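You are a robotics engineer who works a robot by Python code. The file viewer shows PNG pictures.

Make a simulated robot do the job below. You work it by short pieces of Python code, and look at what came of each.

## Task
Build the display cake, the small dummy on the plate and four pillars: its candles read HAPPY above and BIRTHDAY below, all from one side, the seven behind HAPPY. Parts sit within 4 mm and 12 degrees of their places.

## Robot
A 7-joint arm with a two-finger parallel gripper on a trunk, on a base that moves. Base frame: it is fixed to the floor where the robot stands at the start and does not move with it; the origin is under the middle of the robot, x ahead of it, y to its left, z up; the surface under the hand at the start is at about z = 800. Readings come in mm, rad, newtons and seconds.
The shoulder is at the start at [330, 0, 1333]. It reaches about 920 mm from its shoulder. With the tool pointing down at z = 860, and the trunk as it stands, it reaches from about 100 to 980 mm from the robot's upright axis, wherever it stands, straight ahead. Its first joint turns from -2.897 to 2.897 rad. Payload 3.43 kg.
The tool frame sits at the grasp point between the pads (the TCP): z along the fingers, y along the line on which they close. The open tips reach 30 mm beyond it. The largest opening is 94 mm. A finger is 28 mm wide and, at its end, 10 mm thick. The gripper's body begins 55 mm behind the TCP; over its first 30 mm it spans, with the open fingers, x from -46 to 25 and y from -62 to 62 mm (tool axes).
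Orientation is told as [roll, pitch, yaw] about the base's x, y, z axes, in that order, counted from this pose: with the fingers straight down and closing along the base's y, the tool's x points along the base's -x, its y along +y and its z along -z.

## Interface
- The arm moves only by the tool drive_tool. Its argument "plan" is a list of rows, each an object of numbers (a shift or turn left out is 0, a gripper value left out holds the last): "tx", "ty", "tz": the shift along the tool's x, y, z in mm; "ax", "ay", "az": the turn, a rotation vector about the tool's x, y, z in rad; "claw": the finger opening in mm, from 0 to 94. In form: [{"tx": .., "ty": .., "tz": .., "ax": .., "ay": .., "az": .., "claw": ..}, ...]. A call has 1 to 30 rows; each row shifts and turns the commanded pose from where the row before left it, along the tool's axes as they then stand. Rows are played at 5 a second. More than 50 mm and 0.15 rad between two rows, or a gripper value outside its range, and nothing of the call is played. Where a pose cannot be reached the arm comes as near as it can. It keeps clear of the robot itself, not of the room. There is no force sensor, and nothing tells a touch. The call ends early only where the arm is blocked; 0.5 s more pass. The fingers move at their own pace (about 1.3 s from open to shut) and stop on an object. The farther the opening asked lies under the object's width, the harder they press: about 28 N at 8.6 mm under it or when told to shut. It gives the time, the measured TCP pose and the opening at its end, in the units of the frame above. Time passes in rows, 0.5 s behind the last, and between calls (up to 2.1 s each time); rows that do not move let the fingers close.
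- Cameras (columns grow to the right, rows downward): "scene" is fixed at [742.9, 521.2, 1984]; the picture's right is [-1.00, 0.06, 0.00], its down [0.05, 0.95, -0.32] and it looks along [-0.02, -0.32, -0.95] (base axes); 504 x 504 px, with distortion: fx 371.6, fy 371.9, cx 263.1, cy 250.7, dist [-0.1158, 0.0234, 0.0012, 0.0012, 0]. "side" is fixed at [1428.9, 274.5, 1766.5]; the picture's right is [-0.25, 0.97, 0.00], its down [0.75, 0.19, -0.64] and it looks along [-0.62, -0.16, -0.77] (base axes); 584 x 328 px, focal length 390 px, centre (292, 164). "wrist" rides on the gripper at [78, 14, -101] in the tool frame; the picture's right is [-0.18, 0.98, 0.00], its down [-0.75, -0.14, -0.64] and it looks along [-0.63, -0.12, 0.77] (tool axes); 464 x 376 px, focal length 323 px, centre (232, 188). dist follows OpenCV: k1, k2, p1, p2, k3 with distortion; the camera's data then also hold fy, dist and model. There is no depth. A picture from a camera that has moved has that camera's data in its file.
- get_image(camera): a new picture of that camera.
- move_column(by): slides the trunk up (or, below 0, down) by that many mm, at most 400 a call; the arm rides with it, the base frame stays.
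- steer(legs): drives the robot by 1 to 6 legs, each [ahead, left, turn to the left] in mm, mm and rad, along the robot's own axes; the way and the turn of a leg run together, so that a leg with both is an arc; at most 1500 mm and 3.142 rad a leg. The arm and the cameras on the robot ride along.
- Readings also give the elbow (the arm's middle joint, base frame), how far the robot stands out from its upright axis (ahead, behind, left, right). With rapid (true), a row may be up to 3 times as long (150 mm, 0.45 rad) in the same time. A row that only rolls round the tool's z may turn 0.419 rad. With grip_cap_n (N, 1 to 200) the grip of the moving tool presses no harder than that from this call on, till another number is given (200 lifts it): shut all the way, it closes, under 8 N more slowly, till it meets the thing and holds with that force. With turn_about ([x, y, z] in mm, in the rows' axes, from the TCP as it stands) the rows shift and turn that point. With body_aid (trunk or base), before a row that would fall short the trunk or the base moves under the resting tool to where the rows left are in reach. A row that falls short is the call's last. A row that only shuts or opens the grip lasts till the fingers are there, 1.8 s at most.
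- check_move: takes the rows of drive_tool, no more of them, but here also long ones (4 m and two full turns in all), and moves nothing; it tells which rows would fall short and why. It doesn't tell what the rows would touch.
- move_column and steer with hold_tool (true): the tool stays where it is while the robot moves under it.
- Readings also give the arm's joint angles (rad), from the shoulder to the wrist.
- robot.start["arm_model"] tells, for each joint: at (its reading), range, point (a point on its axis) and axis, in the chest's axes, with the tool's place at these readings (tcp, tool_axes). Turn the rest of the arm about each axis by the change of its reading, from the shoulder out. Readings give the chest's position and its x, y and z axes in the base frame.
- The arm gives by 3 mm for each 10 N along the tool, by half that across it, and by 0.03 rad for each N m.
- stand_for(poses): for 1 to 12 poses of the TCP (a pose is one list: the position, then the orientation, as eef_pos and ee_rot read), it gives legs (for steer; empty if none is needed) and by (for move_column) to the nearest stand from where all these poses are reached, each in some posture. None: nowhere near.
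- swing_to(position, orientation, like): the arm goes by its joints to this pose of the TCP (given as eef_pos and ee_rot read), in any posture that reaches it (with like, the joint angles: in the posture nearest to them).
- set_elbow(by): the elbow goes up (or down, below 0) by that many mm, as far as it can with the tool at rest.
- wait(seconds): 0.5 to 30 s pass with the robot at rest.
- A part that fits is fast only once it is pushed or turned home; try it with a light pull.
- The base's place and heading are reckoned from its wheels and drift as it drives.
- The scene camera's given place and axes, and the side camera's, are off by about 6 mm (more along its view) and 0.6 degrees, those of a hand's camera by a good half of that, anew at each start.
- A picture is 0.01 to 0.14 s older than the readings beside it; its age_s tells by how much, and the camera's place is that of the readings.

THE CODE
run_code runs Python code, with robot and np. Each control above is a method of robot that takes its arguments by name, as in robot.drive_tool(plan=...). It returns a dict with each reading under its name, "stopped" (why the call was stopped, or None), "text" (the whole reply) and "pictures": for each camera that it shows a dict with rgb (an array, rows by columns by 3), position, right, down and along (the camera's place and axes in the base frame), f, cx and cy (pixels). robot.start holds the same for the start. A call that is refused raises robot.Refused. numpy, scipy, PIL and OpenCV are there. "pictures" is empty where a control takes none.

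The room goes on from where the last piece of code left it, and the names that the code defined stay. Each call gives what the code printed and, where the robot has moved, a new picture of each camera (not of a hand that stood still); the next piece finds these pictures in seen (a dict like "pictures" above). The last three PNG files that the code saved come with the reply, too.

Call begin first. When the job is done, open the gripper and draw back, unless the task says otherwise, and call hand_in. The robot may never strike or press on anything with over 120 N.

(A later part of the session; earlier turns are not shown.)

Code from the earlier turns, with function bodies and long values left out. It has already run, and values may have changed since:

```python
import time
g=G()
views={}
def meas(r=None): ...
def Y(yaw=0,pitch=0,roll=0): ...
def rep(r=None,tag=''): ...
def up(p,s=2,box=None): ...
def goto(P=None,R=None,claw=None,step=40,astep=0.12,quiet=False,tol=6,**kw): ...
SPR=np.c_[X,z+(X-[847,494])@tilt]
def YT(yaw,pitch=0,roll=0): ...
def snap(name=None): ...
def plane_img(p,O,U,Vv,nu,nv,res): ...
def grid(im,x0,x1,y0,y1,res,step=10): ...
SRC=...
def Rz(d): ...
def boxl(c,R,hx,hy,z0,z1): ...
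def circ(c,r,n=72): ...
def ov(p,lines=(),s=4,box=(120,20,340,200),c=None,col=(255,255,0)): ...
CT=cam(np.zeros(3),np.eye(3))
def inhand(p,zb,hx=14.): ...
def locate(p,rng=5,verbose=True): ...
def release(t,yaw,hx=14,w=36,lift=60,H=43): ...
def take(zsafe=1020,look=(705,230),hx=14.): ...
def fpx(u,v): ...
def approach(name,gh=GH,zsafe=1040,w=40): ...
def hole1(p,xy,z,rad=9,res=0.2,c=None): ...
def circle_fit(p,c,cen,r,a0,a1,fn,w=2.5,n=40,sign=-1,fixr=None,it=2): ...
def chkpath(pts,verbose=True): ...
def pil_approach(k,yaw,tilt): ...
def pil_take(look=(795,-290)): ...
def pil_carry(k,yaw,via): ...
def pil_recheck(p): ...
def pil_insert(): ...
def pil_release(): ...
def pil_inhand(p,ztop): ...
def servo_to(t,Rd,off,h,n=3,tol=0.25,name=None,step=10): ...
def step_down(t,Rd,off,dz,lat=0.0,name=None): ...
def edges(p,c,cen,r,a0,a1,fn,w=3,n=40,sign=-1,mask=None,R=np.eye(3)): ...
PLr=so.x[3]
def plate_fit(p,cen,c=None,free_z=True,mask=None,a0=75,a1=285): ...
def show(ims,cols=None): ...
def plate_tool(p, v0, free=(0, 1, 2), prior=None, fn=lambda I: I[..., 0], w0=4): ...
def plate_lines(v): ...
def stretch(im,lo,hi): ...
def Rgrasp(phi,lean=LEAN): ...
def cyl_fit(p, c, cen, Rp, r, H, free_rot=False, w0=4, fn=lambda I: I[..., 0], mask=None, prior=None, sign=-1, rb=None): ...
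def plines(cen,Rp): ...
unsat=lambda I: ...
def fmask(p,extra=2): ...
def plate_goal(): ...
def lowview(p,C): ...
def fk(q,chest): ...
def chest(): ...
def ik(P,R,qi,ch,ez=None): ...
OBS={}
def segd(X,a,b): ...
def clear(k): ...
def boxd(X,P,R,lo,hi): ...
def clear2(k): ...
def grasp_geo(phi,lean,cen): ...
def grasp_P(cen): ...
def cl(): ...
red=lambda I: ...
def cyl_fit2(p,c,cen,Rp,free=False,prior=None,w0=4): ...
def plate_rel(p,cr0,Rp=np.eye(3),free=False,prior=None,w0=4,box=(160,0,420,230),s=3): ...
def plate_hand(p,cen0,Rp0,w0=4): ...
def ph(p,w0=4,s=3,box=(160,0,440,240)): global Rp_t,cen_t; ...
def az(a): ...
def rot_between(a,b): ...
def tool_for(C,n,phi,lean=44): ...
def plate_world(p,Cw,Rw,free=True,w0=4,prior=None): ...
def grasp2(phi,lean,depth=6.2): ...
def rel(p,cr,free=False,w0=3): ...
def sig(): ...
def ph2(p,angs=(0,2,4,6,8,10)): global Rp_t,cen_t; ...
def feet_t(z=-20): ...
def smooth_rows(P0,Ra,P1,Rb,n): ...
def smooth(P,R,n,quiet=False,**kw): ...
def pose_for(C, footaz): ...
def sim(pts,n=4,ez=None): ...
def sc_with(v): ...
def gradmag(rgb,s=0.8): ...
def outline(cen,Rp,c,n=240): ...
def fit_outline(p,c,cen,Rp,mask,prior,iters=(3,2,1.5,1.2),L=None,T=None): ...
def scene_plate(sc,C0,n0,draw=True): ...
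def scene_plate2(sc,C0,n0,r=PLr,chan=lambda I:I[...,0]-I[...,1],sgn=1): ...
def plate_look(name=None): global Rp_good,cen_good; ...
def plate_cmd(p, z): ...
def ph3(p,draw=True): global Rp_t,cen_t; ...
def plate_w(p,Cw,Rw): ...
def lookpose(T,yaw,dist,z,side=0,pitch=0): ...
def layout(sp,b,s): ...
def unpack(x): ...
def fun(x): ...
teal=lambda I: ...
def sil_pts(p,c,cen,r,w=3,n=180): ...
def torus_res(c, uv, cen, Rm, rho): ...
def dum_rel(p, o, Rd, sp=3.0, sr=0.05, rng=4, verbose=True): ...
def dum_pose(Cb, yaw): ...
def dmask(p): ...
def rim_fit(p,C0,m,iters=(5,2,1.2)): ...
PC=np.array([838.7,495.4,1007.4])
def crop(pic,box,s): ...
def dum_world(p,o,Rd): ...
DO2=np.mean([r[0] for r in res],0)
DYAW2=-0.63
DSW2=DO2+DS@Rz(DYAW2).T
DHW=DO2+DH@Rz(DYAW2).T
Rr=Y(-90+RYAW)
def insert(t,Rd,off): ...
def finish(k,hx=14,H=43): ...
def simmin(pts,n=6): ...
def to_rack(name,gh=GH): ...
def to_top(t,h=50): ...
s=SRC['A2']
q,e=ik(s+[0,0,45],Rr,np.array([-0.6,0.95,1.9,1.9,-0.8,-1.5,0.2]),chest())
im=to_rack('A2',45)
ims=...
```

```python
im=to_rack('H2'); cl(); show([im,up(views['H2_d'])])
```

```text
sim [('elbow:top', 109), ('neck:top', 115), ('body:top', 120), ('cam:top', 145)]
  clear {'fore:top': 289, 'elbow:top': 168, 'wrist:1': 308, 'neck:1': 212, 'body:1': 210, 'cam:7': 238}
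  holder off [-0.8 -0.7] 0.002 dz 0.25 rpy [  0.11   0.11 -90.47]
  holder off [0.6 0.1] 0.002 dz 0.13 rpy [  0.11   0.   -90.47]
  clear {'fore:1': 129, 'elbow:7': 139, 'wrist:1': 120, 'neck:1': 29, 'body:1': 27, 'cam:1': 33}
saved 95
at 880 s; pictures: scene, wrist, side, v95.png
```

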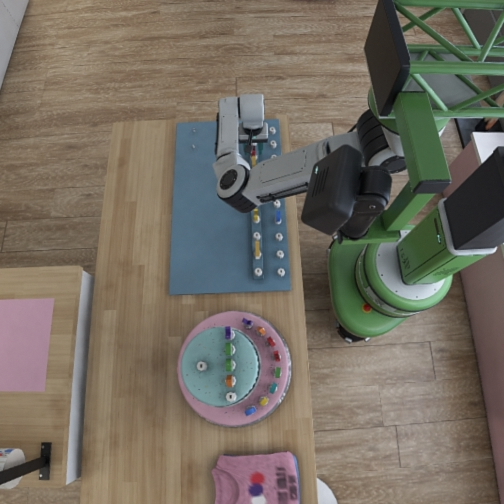

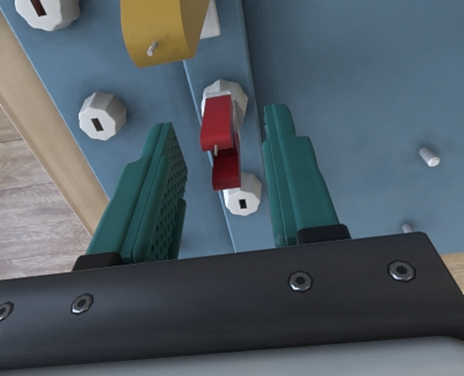

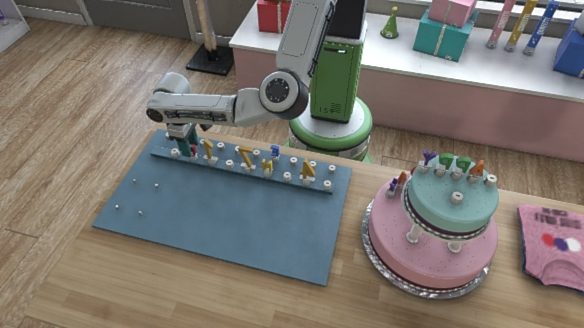

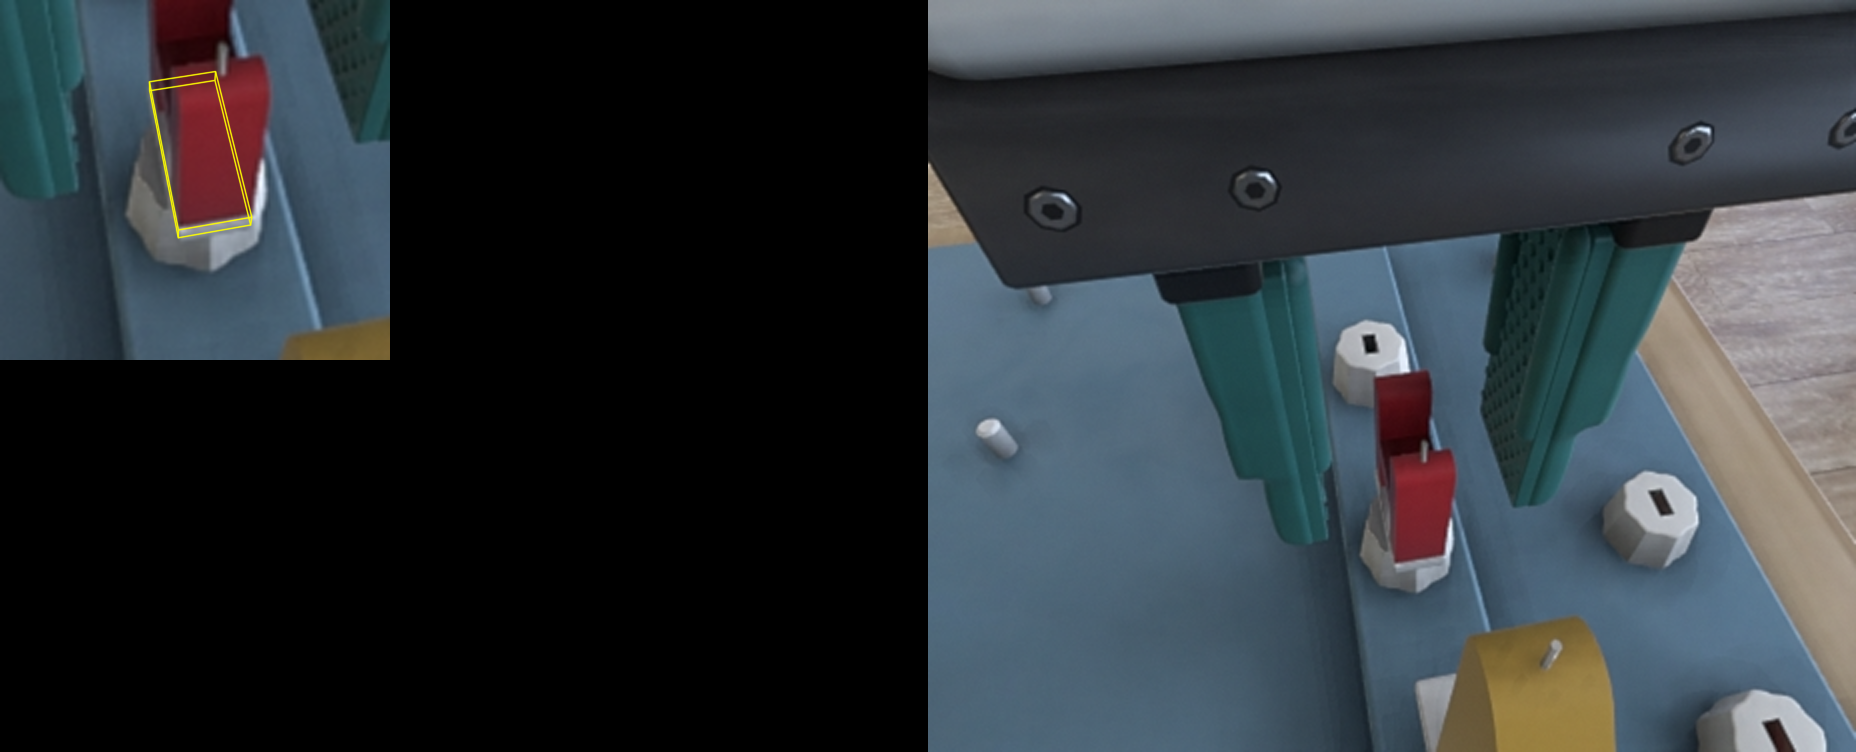

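View /workdir/runs/start0/v94.png

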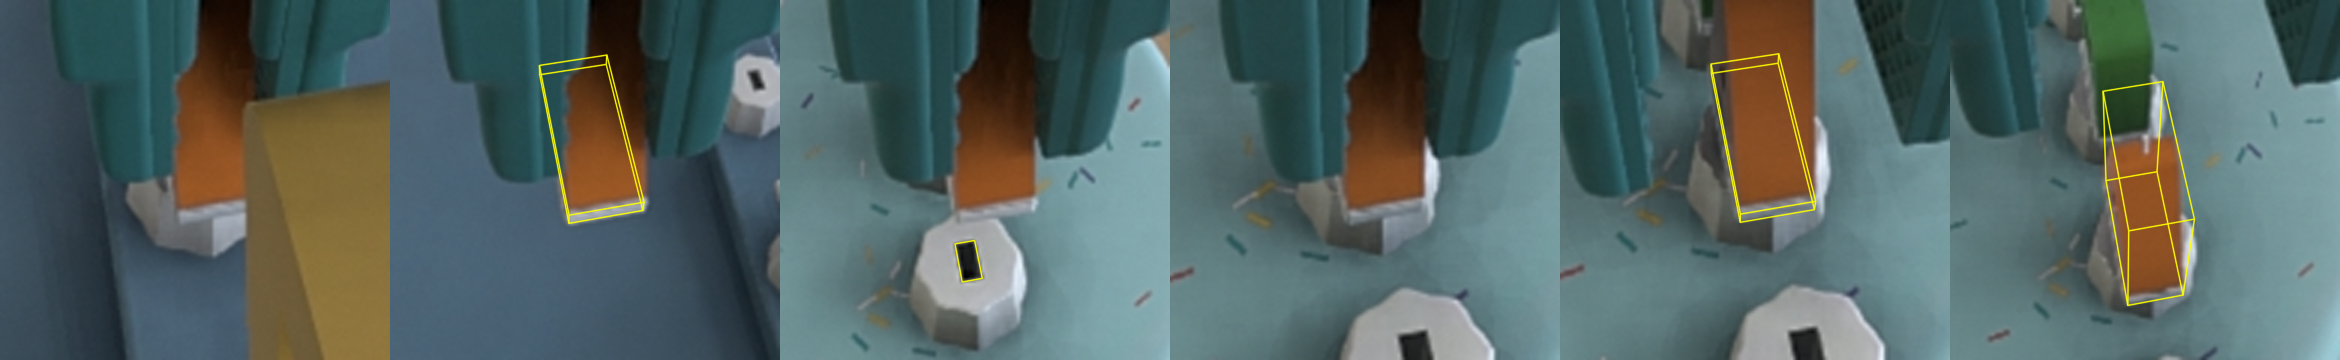

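```python
ims=take(1035,(810,-20)); print(g.ok); c=cl()
if g.ok: ims+=finish(4)
_=dum_world(g.p,DO2,Rz(DYAW2)); show(ims); time.sleep(0.3)
```

```text
grip 0 -> 11.4 [] None
  inhand [ 0.3  -0.07 50.6 ] edges [14.5 14.5 14.5 14.5 14.5] width 12.95 grip 11.3
True
  clear {'fore:top': 168, 'elbow:top': 92, 'wrist:7': 260, 'neck:7': 170, 'body:7': 160, 'cam:4': 197}
  sim [('elbow:top', 95), ('neck:top', 130), ('body:top', 134), ('cam:top', 154)]
  loc n 22 / 26 P [ 809.26  566.62 1189.14] true-cmd [-2.45 -0.42 -0.09] drot [ 0.01 -0.02  0.22] sd [0.22 0.15 0.32] px 0.05
  h 20 base-t [ 0.7   0.51 20.1 ] rot [0.01 0.03 0.15] n 19 true-cmd [-1.7   0.08  0.01]
  h 20 base-t [ 0.59  0.5  20.17] rot [0.03 0.04 0.16] n 18 true-cmd [-1.39  0.36  0.14]
  h 20 base-t [-0.41 -0.19 20.65] rot [ 0.02 -0.03  0.24] n 20 true-cmd [-2.09 -0.01  0.73]
  dn base-t [ 0.06  0.15 17.15] rot [ 0.02 -0.03  0.2 ] n 20 true-cmd [-1.82  0.23  0.22] w 11.3
  dn base-t [ 0.5  -0.6  14.32] rot [ 0.04 -0.04  0.2 ] n 19 true-cmd [-1.37 -0.46  0.4 ] w 11.3
  dn base-t [-0.15  0.01 11.97] rot [ 0.04 -0.03  0.23] n 19 true-cmd [-1.75 -0.15  1.04] w 11.3
  dn base-t [0.12 0.02 8.54] rot [-0.   -0.04  0.25] n 15 true-cmd [-1.53 -0.11  0.61] w 11.3
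  dn base-t [0.22 0.04 5.9 ] rot [-0.04  0.05  0.17] n 16 true-cmd [-1.35 -0.06  0.97] w 11.3
  dn base-t [-0.39  0.08  2.6 ] rot [ 0.01 -0.04  0.24] n 16 true-cmd [-2.04 -0.05  0.68] w 11.3
  dn base-t [-0.34  0.01  1.14] rot [-0.05  0.01  0.23] n 15 true-cmd [-1.94 -0.08  0.51] w 11.3
  dn base-t [-0.24  0.04  0.41] rot [ 0.01 -0.05  0.28] n 17 true-cmd [-1.9  -0.09  1.08] w 11.3
  dn base-t [-0.2   0.01  0.3 ] rot [ 0.   -0.01  0.25] n 14 true-cmd [-1.81 -0.13  2.28] w 11.3
  seated at 0.3 lag 1.61
grip 36 -> 36.7 [] None
  dummy origin [ 811.88  494.64 1088.26] centre [ 839.75  494.28 1070.94] yaw -0.99 tilt [ 0.24 -0.08]
saved 96
at 903 s; pictures: scene, wrist, side
```

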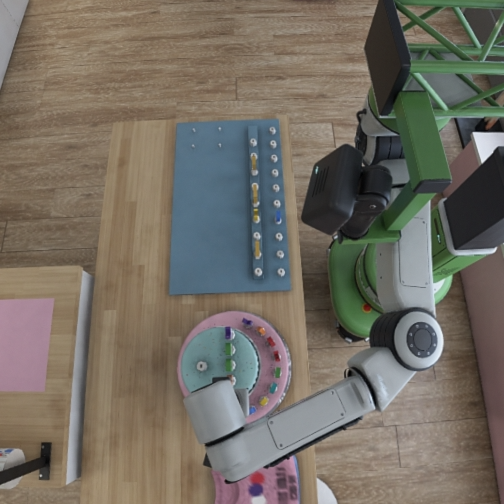

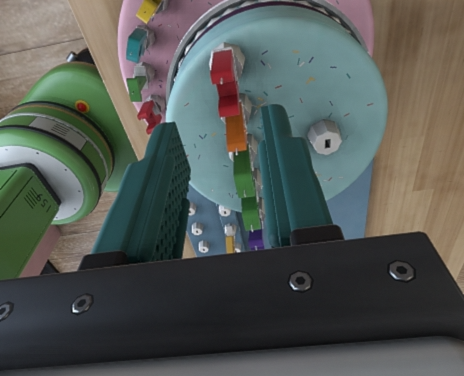

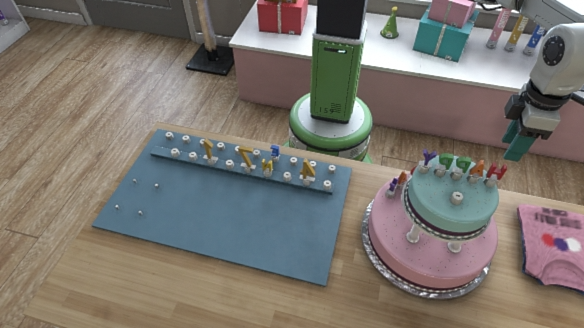

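```python
_approach=approach
def approach(name,gh,zsafe=1060,w=40):
    s=SRC[name]; g.name=name
    goto([s[0],s[1],zsafe],Rr,claw=w,quiet=True)
    goto(s+[0,0,gh+45]-g.bias,quiet=True); zs=[meas()[0][2]-g.P[2]]
    goto(s+[0,0,gh]-g.bias,step=15,quiet=True); zs.append(meas()[0][2]-g.P[2]); g.zs=zs
    p=snap(name+'_d'); zb=g.P[2]+np.mean(zs)-s[2]+1.0; o,raw,wd=inhand(p,zb,22); print(o,raw,wd)
    return ov(p,boxl(o,np.eye(3),22,6,-3,0),c=CT,s=4,box=(160,20,290,170))
im=to_rack('S7',90); cl(); show([im,up(views['S7_d'])])
```

```text
sim [('elbow:top', 80), ('neck:top', 119), ('body:top', 124), ('fore:top', 138)]
  clear {'fore:top': 151, 'elbow:top': 92, 'wrist:7': 312, 'neck:7': 217, 'body:7': 214, 'cam:4': 235}
[ 0.15  0.68 89.7 ] [[22.15 22.2  22.15 22.1  22.15]
 [20.2  20.15 20.15 19.95 20.2 ]] 12.65000000000018
  clear {'fore:7': 162, 'elbow:top': 84, 'wrist:7': 153, 'neck:7': 54, 'body:7': 57, 'cam:7': 81}
saved 97
at 912 s; pictures: scene, wrist, side, v97.png
```

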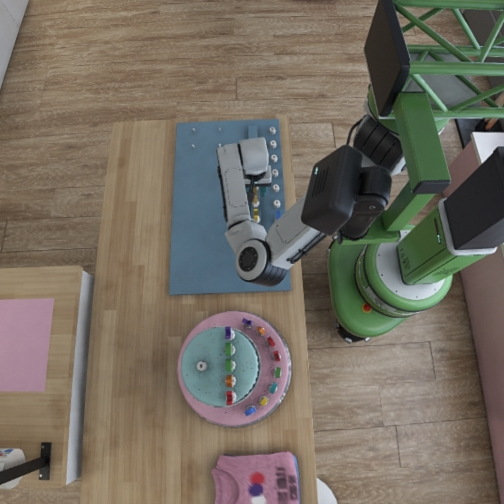

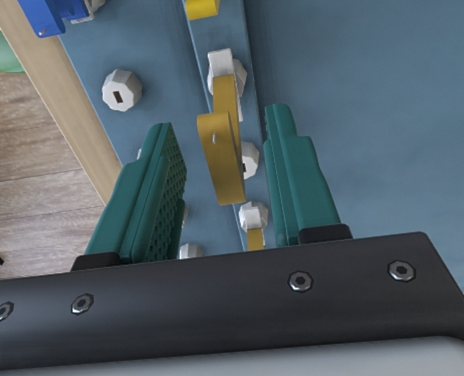

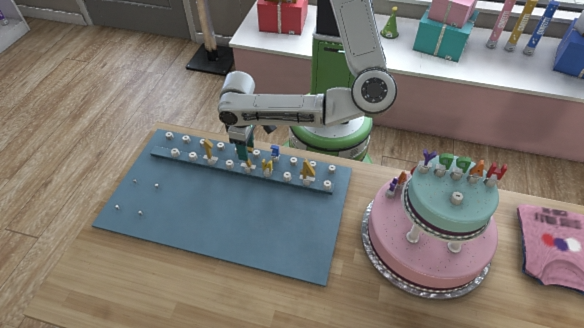

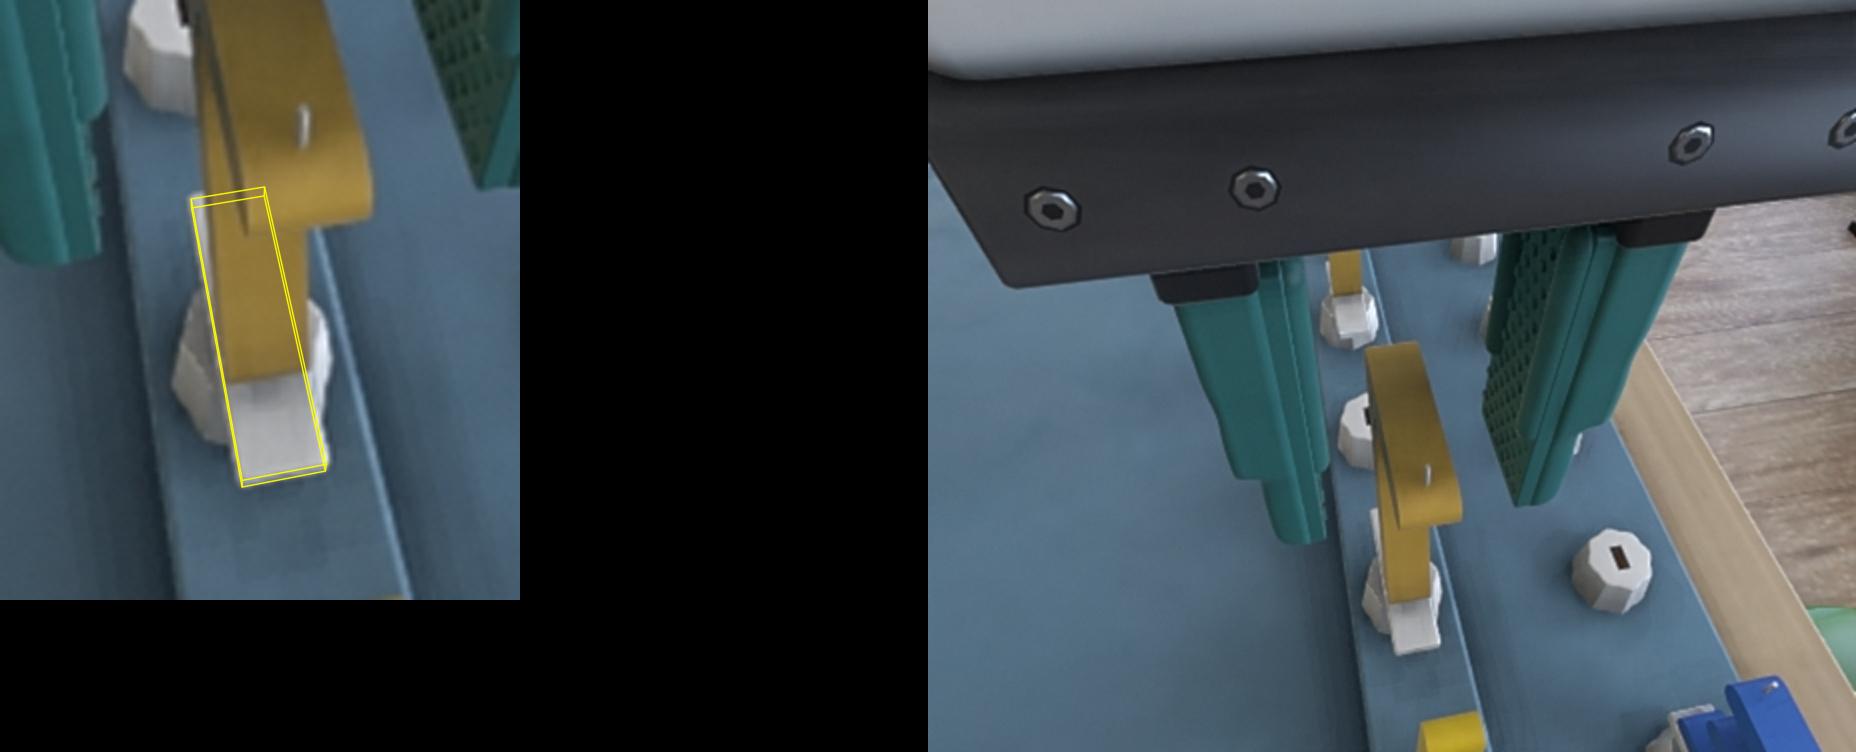

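View /workdir/runs/start0/v96.png

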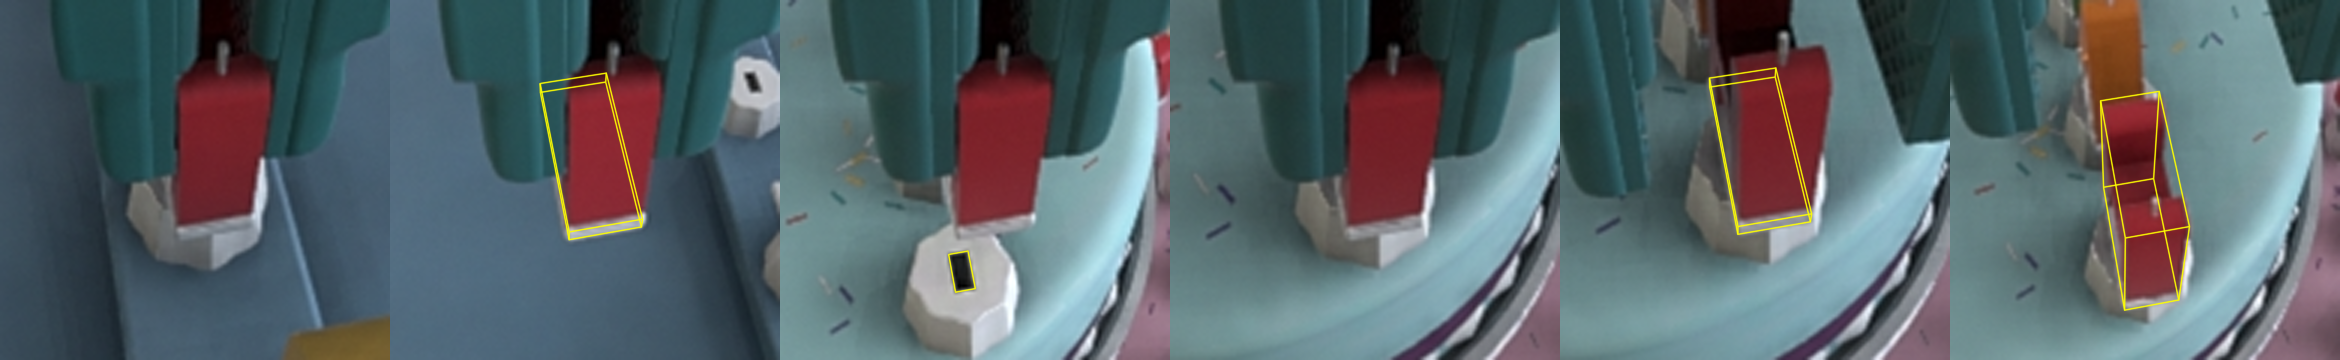

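```python
goto(g.P+g.R@np.array([0,0.65,0]),quiet=True); g.zs.append(meas()[0][2]-g.P[2])
p=snap(); o,raw,wd=inhand(p,g.P[2]+np.mean(g.zs)-SRC['S7'][2]+1.0,22); print(o,wd)
ims=take(1075,(810,-20),hx=22.); print(g.ok); OBS.pop('7'); c=cl()
show([ov(views['S7_c'],s=4,box=(160,20,290,170)),ov(views['S7_air'],boxl(g.off,np.eye(3),22,6,-3,0),c=CT,s=4,box=(160,20,290,170))])
```

```text
[ 0.2   0.65 89.83] 12.600000000000179
grip 0 -> 11.4 [] None
  inhand [-0.15  0.08 89.83] edges [22.05 22.1  22.1  22.05 22.05] width 12.65 grip 11.3
True
  clear {'fore:top': 174, 'elbow:top': 91, 'wrist:1': 326, 'neck:1': 243, 'body:1': 222, 'cam:4': 234}
saved 98
at 917 s; pictures: scene, wrist, side, v98.png
```

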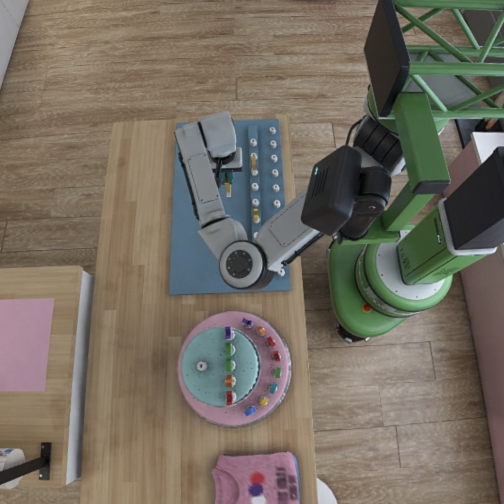

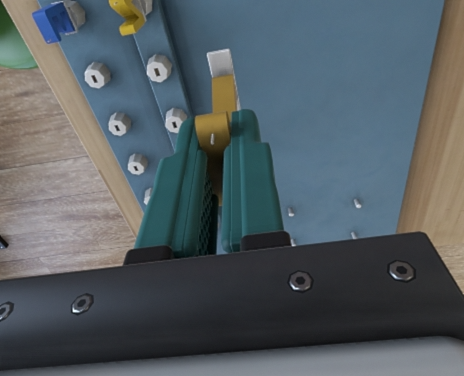

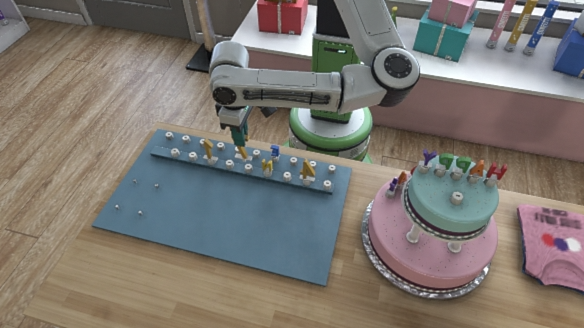

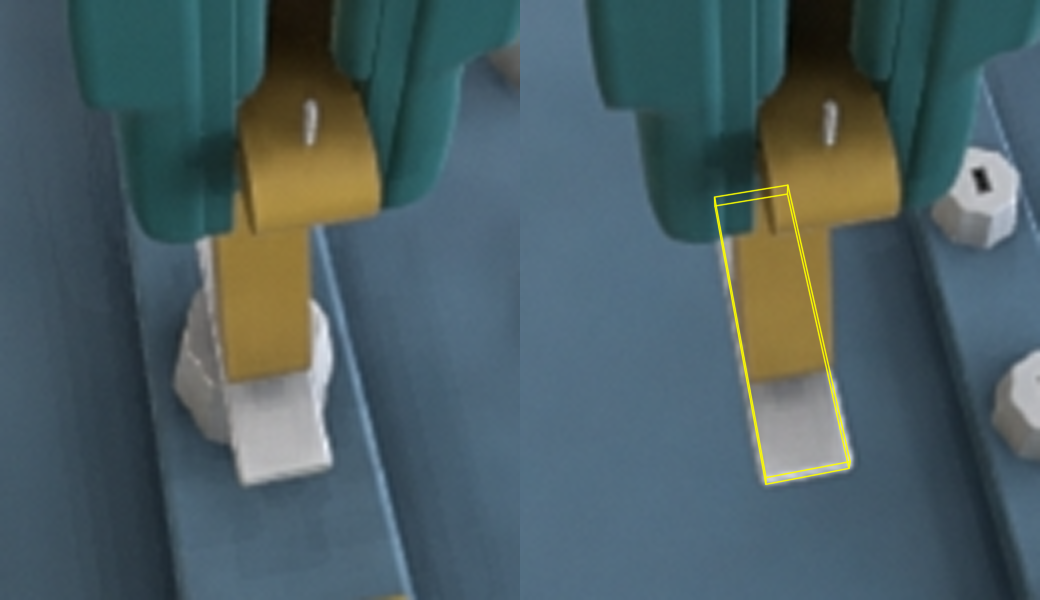

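```python
o=g.off; pc=views['S7_c']
i0=ov(pc,[circ(o,11,8),circ(o+[0,0,17],12,8)],c=CT,s=6,box=(190,35,260,125))
pc=views['H2_c']; oh=np.array([0.3,-0.07,50.6]); i1=ov(pc,[circ(oh,11,8),circ(oh+[0,0,17],12,8)],c=CT,s=6,box=(190,55,260,145))
ims=to_top(DHW[5],h=60); cl()
show([i0,i1,ov(g.p,boxl(g.t,Rz(DYAW2),2.1,4.1,0,0)[:1],s=4,box=(160,20,290,170))]+ims)
```

```text
sim [('elbow:top', 92), ('fore:top', 151), ('neck:top', 174), ('body:top', 174)]
  loc n 16 / 16 P [ 877.05  494.47 1239.88] true-cmd [-1.95  0.29  1.42] drot [-0.06  0.07  0.23] sd [0.28 0.31 0.25] px 0.06
  h 20 base-t [ 0.54  0.37 18.85] rot [-0.03  0.05  0.25] n 17 true-cmd [-1.42  0.61  0.27]
  h 20 base-t [ 0.84 -0.36 19.53] rot [-0.06  0.11  0.25] n 16 true-cmd [-0.72  0.14  0.26]
  h 20 base-t [ 0.1  -0.17 20.23] rot [-0.04  0.07  0.25] n 16 true-cmd [-1.    0.09  0.68]
  clear {'fore:top': 193, 'elbow:top': 193, 'wrist:top': 214, 'neck:top': 122, 'body:top': 113, 'cam:top': 147}
saved 99
at 925 s; pictures: scene, wrist, side
```

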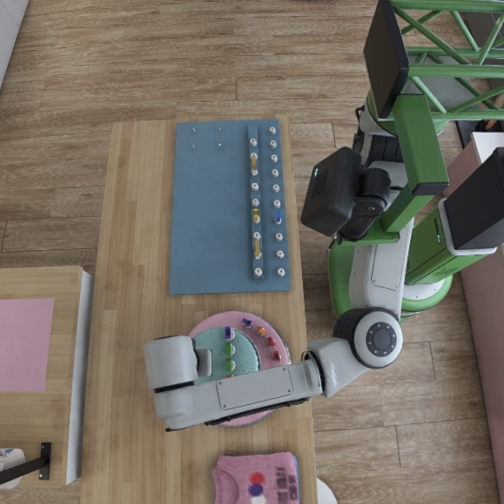

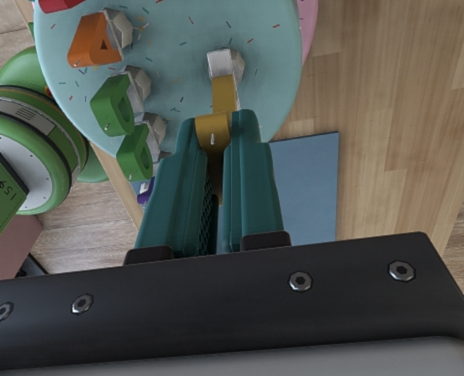

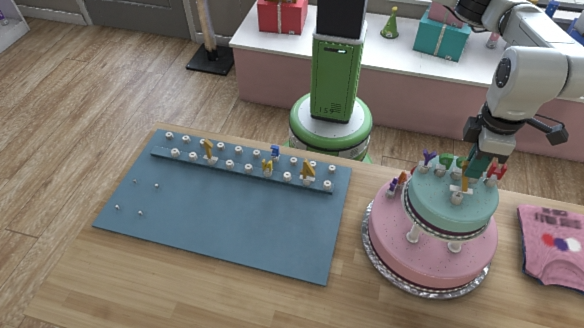

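View /workdir/runs/start0/v99.png

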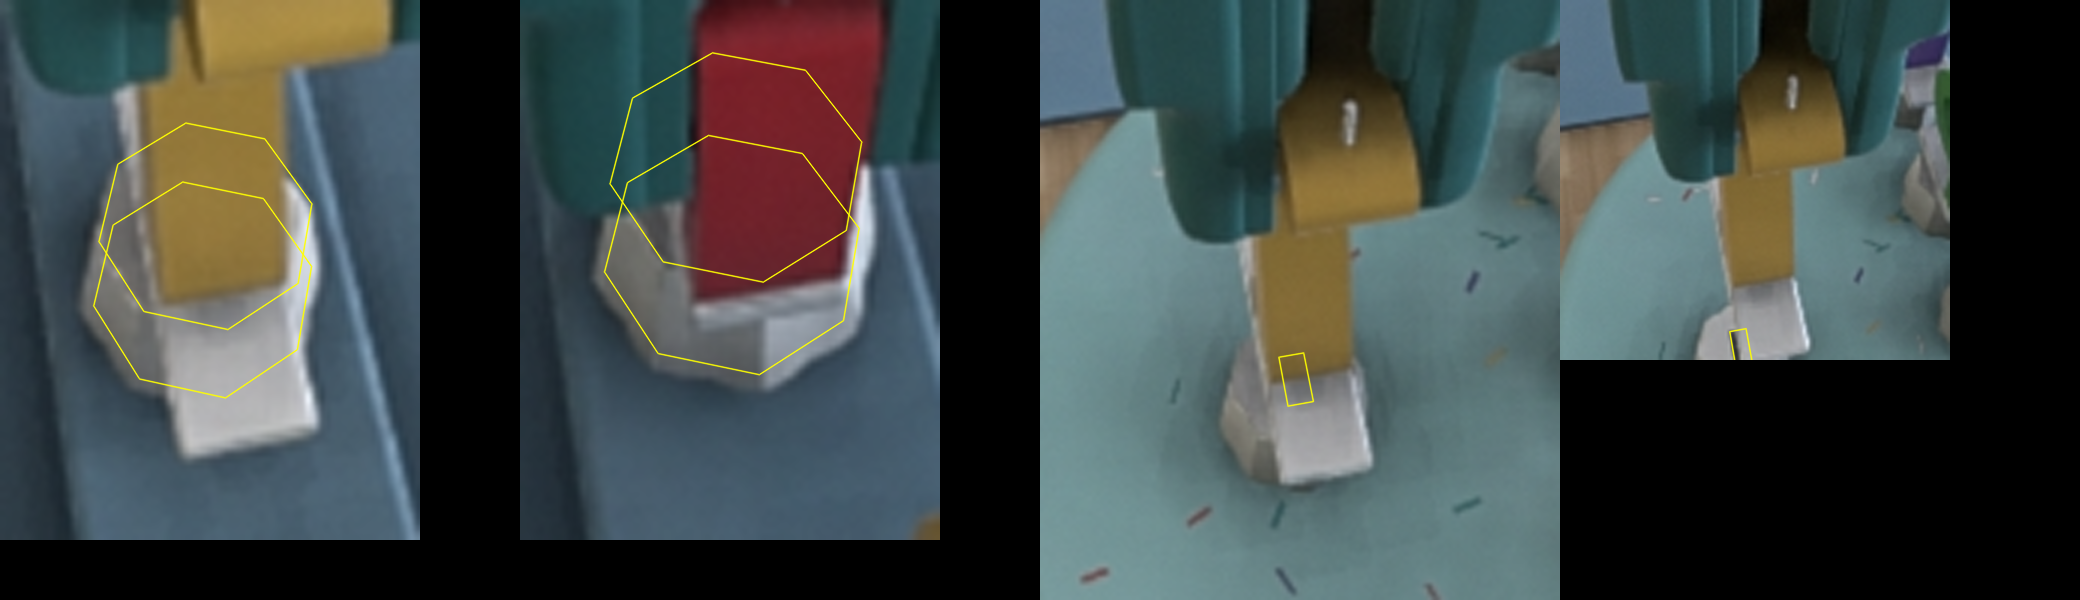

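```python
ims=insert(g.t,g.Rd,g.off); ims+=release(g.t,DYAW2,hx=22,lift=65,H=83)
OBS['top']+=[DHW[5]+[0,dy,z] for dy in (-22,0,22) for z in (40,83,92)]
_=dum_world(g.p,DO2,Rz(DYAW2))
show([ims[0],ov(g.p,boxl(g.t,Rz(DYAW2),6,22,0,83),s=4,box=(140,0,310,150))])
```

```text
dn base-t [-0.48  0.38 17.13] rot [-0.01  0.06  0.27] n 16 true-cmd [-1.55  0.5   0.58] w 11.3
  dn base-t [-0.1  -0.43 13.49] rot [0.02 0.07 0.27] n 16 true-cmd [-1.41 -0.16 -0.06] w 11.3
  dn base-t [ 0.24 -0.02 11.4 ] rot [0.06 0.16 0.24] n 15 true-cmd [-0.93  0.1   0.85] w 11.3
  dn base-t [ 0.25 -0.04  8.35] rot [0.15 0.16 0.26] n 15 true-cmd [-0.88 -0.07  0.8 ] w 11.3
  dn base-t [ 0.27 -0.    5.13] rot [0.16 0.13 0.37] n 15 true-cmd [-0.91 -0.05  0.58] w 11.3
  dn base-t [0.28 0.05 2.76] rot [-0.    0.18  0.35] n 15 true-cmd [-0.82  0.26  1.22] w 11.3
  dn base-t [-0.28  0.1   1.16] rot [-0.06  0.04  0.35] n 14 true-cmd [-1.59  0.39  0.91] w 11.3
  dn base-t [-0.26  0.07  0.85] rot [-0.08  0.05  0.36] n 14 true-cmd [-1.56  0.4   1.91] w 11.3
  dn base-t [-0.24  0.07  0.87] rot [-0.03  0.06  0.35] n 14 true-cmd [-1.54  0.33  3.22] w 11.3
  seated at 0.87 lag 2.58
grip 36 -> 36.4 [] None
  dummy origin [ 811.51  495.1  1087.73] centre [ 839.5   494.84 1070.59] yaw -0.87 tilt [-0.11 -0.21]
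saved 100
at 935 s; pictures: scene, wrist, side, v100.png
```

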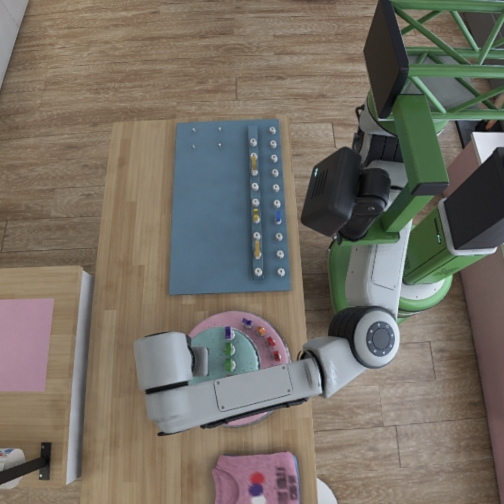

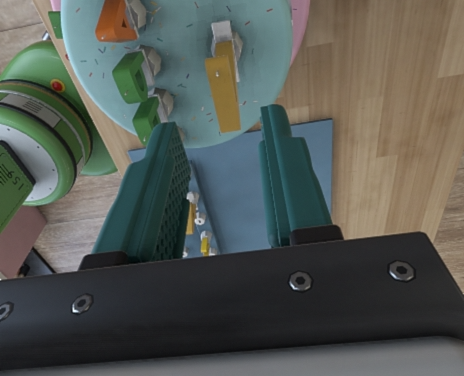

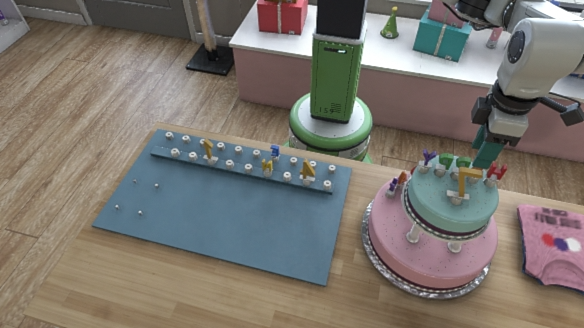

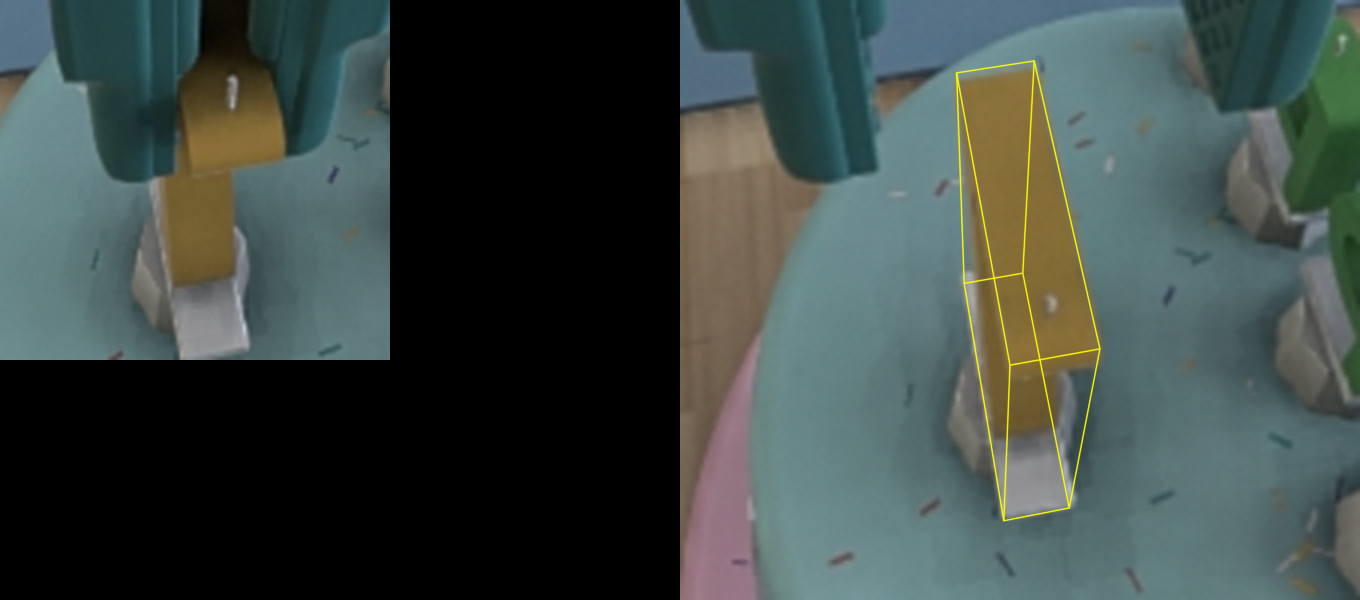

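```python
pts=[(np.r_[g.P[:2],1262.],g.R),(np.array([700,500,1262.]),Y(-45)),(np.array([610,500,1200.]),YT(0,-25)),(np.array([560,500,1100.]),YT(0,-52))]
print(pts[-1][1])
r=chkpath(pts); sim(pts,n=2)
```

```text
[[-0.62  0.    0.79]
 [ 0.    1.    0.  ]
 [-0.79  0.   -0.62]]
6 every row is in reach
[-1.41  1.43  1.2   1.3  -1.33 -1.88  1.75] 0.0 [ 564.  469. 1365.] [ 880.  494. 1457.] {'fore:top': 213, 'elbow:top': 211, 'wrist:top': 222, 'neck:top': 122, 'body:top': 127, 'cam:top': 149}
[-1.4   1.44  1.19  1.3  -1.33 -1.9   1.75] 0.0 [ 565.  469. 1370.] [ 880.  494. 1467.] {'fore:top': 221, 'elbow:top': 216, 'wrist:top': 231, 'neck:top': 131, 'body:top': 136, 'cam:top': 159}
[-1.63  1.37  1.16  1.56 -1.35 -1.97  1.34] 0.0 [ 483.  478. 1346.] [ 790.  497. 1467.] {'fore:top': 250, 'elbow:top': 255, 'wrist:top': 244, 'neck:top': 153, 'body:top': 137, 'cam:top': 176}
[-1.86  1.34  1.16  1.75 -1.4  -2.01  0.98] 0.0 [ 399.  469. 1334.] [ 700.  500. 1467.] {'fore:top': 293, 'elbow:top': 317, 'wrist:top': 281, 'neck:top': 198, 'body:top': 171, 'cam:top': 229}
[-2.07  1.15  1.11  1.87 -1.38 -1.91  0.72] 0.0 [ 335.  430. 1267.] [ 611.  509. 1431.] {'fore:top': 304, 'elbow:top': 331, 'wrist:top': 296, 'neck:top': 209, 'body:top': 188, 'cam:top': 254}
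[-2.3   0.93  1.09  1.98 -1.32 -1.82  0.53] 0.0 [ 290.  363. 1196.] [ 523.  500. 1386.] {'fore:top': 338, 'elbow:top': 356, 'wrist:top': 319, 'neck:top': 233, 'body:top': 223, 'cam:top': 276}
[-2.52  0.69  1.14  1.96 -1.32 -1.71  0.81] 0.0 [ 288.  283. 1128.] [ 457.  500. 1310.] {'fore:top': 335, 'elbow:H': 351, 'wrist:top': 317, 'neck:top': 223, 'body:top': 219, 'cam:top': 269}
[-2.73  0.47  1.19  1.84 -1.37 -1.67  1.13] 0.0 [ 317.  215. 1080.] [ 398.  500. 1226.] {'fore:H': 336, 'elbow:H': 337, 'wrist:top': 321, 'neck:top': 230, 'body:top': 224, 'cam:H': 263}
at 935 s; pictures: scene, wrist, side
```

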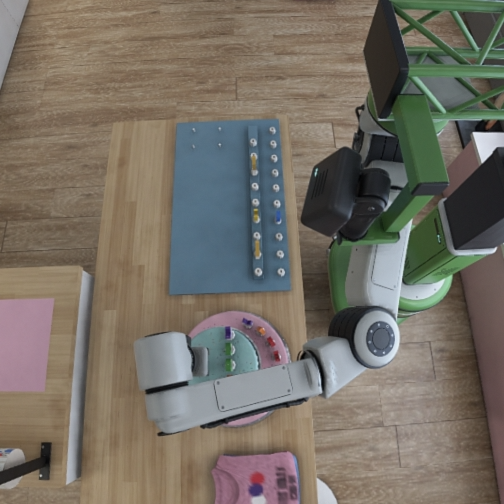

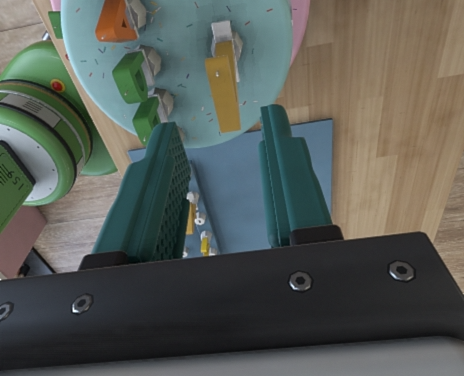

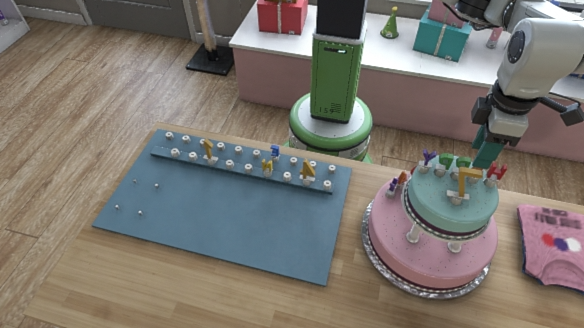

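```python
goto(np.r_[g.P[:2],1255.],claw=94,quiet=True)
goto([790,497,1250.],Y(-75),quiet=True); goto([690,500,1215.],Y(-35),quiet=True); goto([620,500,1160.],YT(0,-22)); cl()
p=snap('fin1'); i1=up(p)
g.last=robot.set_elbow(by=70); rep()
pt=[(np.array([575,500,1090.]),YT(0,-45))]; r=chkpath(pt); sim(pt,n=2)
if 'every row is in reach' in r['text']:
    goto(*pt[0],step=20,astep=0.08); cl()
p=snap('fin2'); show([i1,up(p)])
```

```text
t 940.2 pos [ 619.2  500.3 1161.4] rpy [  0.34 -22.06  -0.23] w 93.9 err [-0.8  0.3  1.4] [ 0.32 -0.06 -0.1 ] q [-2.38  1.14  1.42  1.96 -1.39 -1.52  0.48] elb [251.0, 372.0, 1258.1] 
  clear {'fore:top': 303, 'elbow:top': 388, 'wrist:top': 282, 'neck:top': 196, 'body:top': 190, 'cam:top': 245}
 t 941.2 pos [ 618.9  500.6 1161.4] rpy [  0.29 -22.    -0.29] w 93.9 err [-1.1  0.6  1.4] [ 0.27 -0.   -0.18] q [-2.39  1.34  1.58  1.96 -1.52 -1.3   0.46] elb [233.0, 383.0, 1324.7] 
1 every row is in reach
[-2.56  1.18  1.64  1.94 -1.54 -1.18  0.68] 0.0 [ 204.  329. 1261.] [ 484.  500. 1296.] {'fore:top': 306, 'elbow:top': 435, 'wrist:top': 287, 'neck:top': 196, 'body:top': 188, 'cam:top': 248}
[-2.74  1.01  1.71  1.86 -1.63 -1.12  0.99] 0.0 [ 199.  267. 1203.] [ 430.  500. 1235.] {'fore:top': 323, 'elbow:H': 432, 'wrist:top': 296, 'neck:top': 208, 'body:top': 199, 'cam:H': 250}
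 t 942.9 pos [ 574.1  501.6 1091. ] rpy [  0.06 -44.86  -0.11] w 93.9 err [-0.9  1.6  1. ] [ 0.04  0.14 -0.07] q [-2.74  1.    1.7   1.85 -1.63 -1.13  1.  ] elb [198.7, 266.6, 1206.4] 
  clear {'fore:top': 324, 'elbow:H': 432, 'wrist:top': 297, 'neck:top': 209, 'body:top': 200, 'cam:T': 252}
saved 101
at 943 s; pictures: scene, wrist, side, v101.png
```

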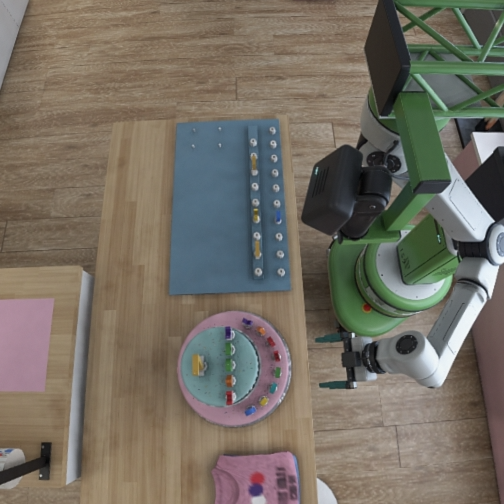

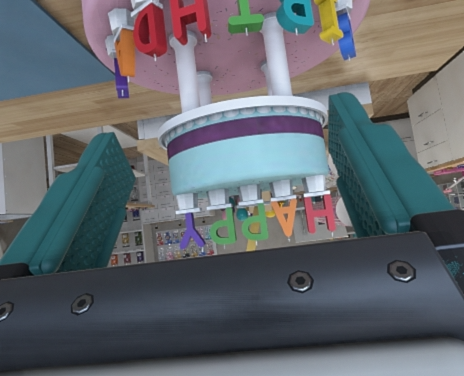

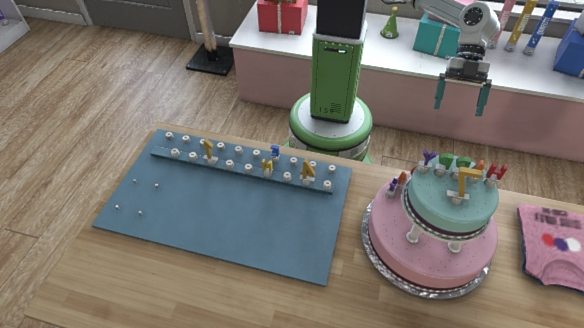

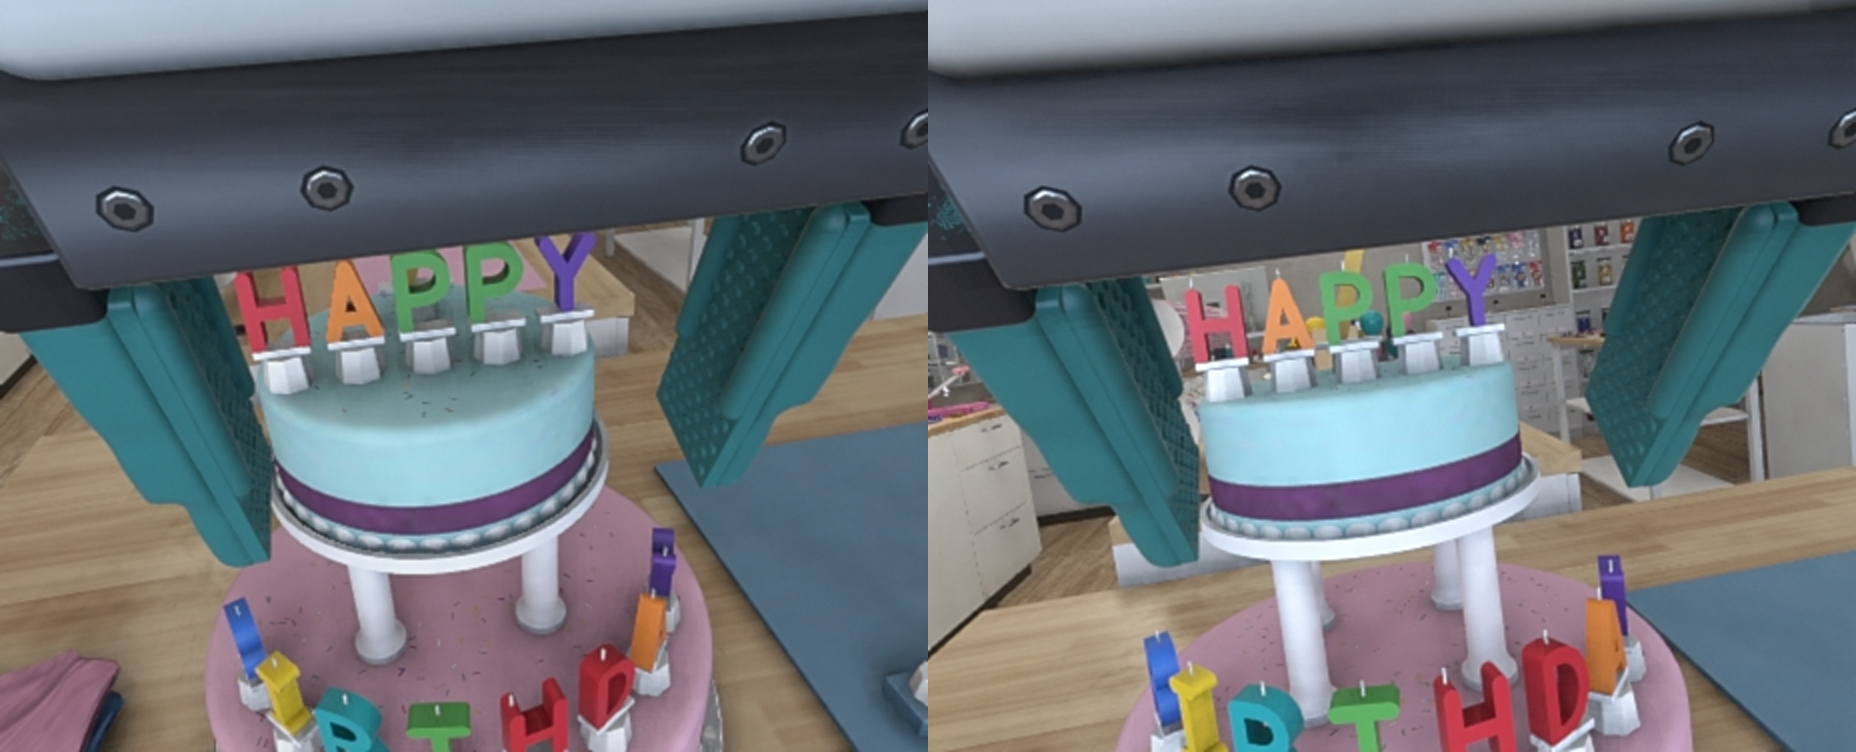

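```python
pt=[(np.array([590,500,1040.]),YT(0,-36))]; r=chkpath(pt); sim(pt,n=2)
if 'every row is in reach' in r['text']: goto(*pt[0],step=20,astep=0.08); cl()
p=snap('fin3'); g.surf='pink'; g.map=SPR
try: locate(p)
except Exception as e: print('loc',e)
def rect(p,x,y0,y1,z0,z1,res=0.3):
    im,_=plane_img(dict(p,gm=np.ones((376,464),np.uint8)),[x,y1,z1],[0,-1,0],[0,0,-1],int((y1-y0)/res),int((z1-z0)/res),res); return grid(im,z0,z1,y0,y1,res,20)
sc=robot.get_image(camera='scene')['pictures']['scene']
show([up(p,3,(60,0,400,250)),rect(views['fin2'],811.5,390,600,1060,1160,0.25)],cols=1)
p1=views['fin1']; g.surf='teal'; g.map=DSW2
Cp=np.r_[PC[:2],1007.6]
i1=ov(views['fin1'],[circ(Cp,PLr,144)],s=4,box=(140,60,350,240)); 
show([i1,crop(sc,(160,300,300,440),6)])
```

```text
1 every row is in reach
[-2.69  1.01  1.74  1.83 -1.54 -1.11  0.94] 0.0 [ 206.  278. 1206.] [ 449.  500. 1221.] {'fore:top': 303, 'elbow:H': 420, 'wrist:top': 271, 'neck:top': 190, 'body:top': 177, 'cam:H': 232}
[-2.64  1.02  1.76  1.81 -1.46 -1.1   0.89] 0.0 [ 214.  291. 1208.] [ 469.  500. 1206.] {'fore:top': 282, 'elbow:H': 407, 'wrist:top': 245, 'neck:top': 172, 'body:top': 156, 'cam:H': 215}
 t 944.1 pos [ 589.1  501.6 1040.2] rpy [ -0.06 -36.27  -0.17] w 93.9 err [-0.9  1.6  0.2] [-0.05 -0.27 -0.21] q [-2.64  1.03  1.77  1.81 -1.48 -1.1   0.9 ] elb [211.6, 294.2, 1211.0] 
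  clear {'fore:top': 283, 'elbow:H': 409, 'wrist:top': 247, 'neck:top': 173, 'body:top': 157, 'cam:T': 215}
  loc n 9 / 11 P [ 588.9   502.16 1040.27] true-cmd [-1.1   2.16  0.27] drot [-0.02 -0.29 -0.11] sd [0.33 0.28 0.38] px 0.09
saved 102
saved 103
at 944 s; pictures: scene, wrist, side, v102.png, v103.png
```

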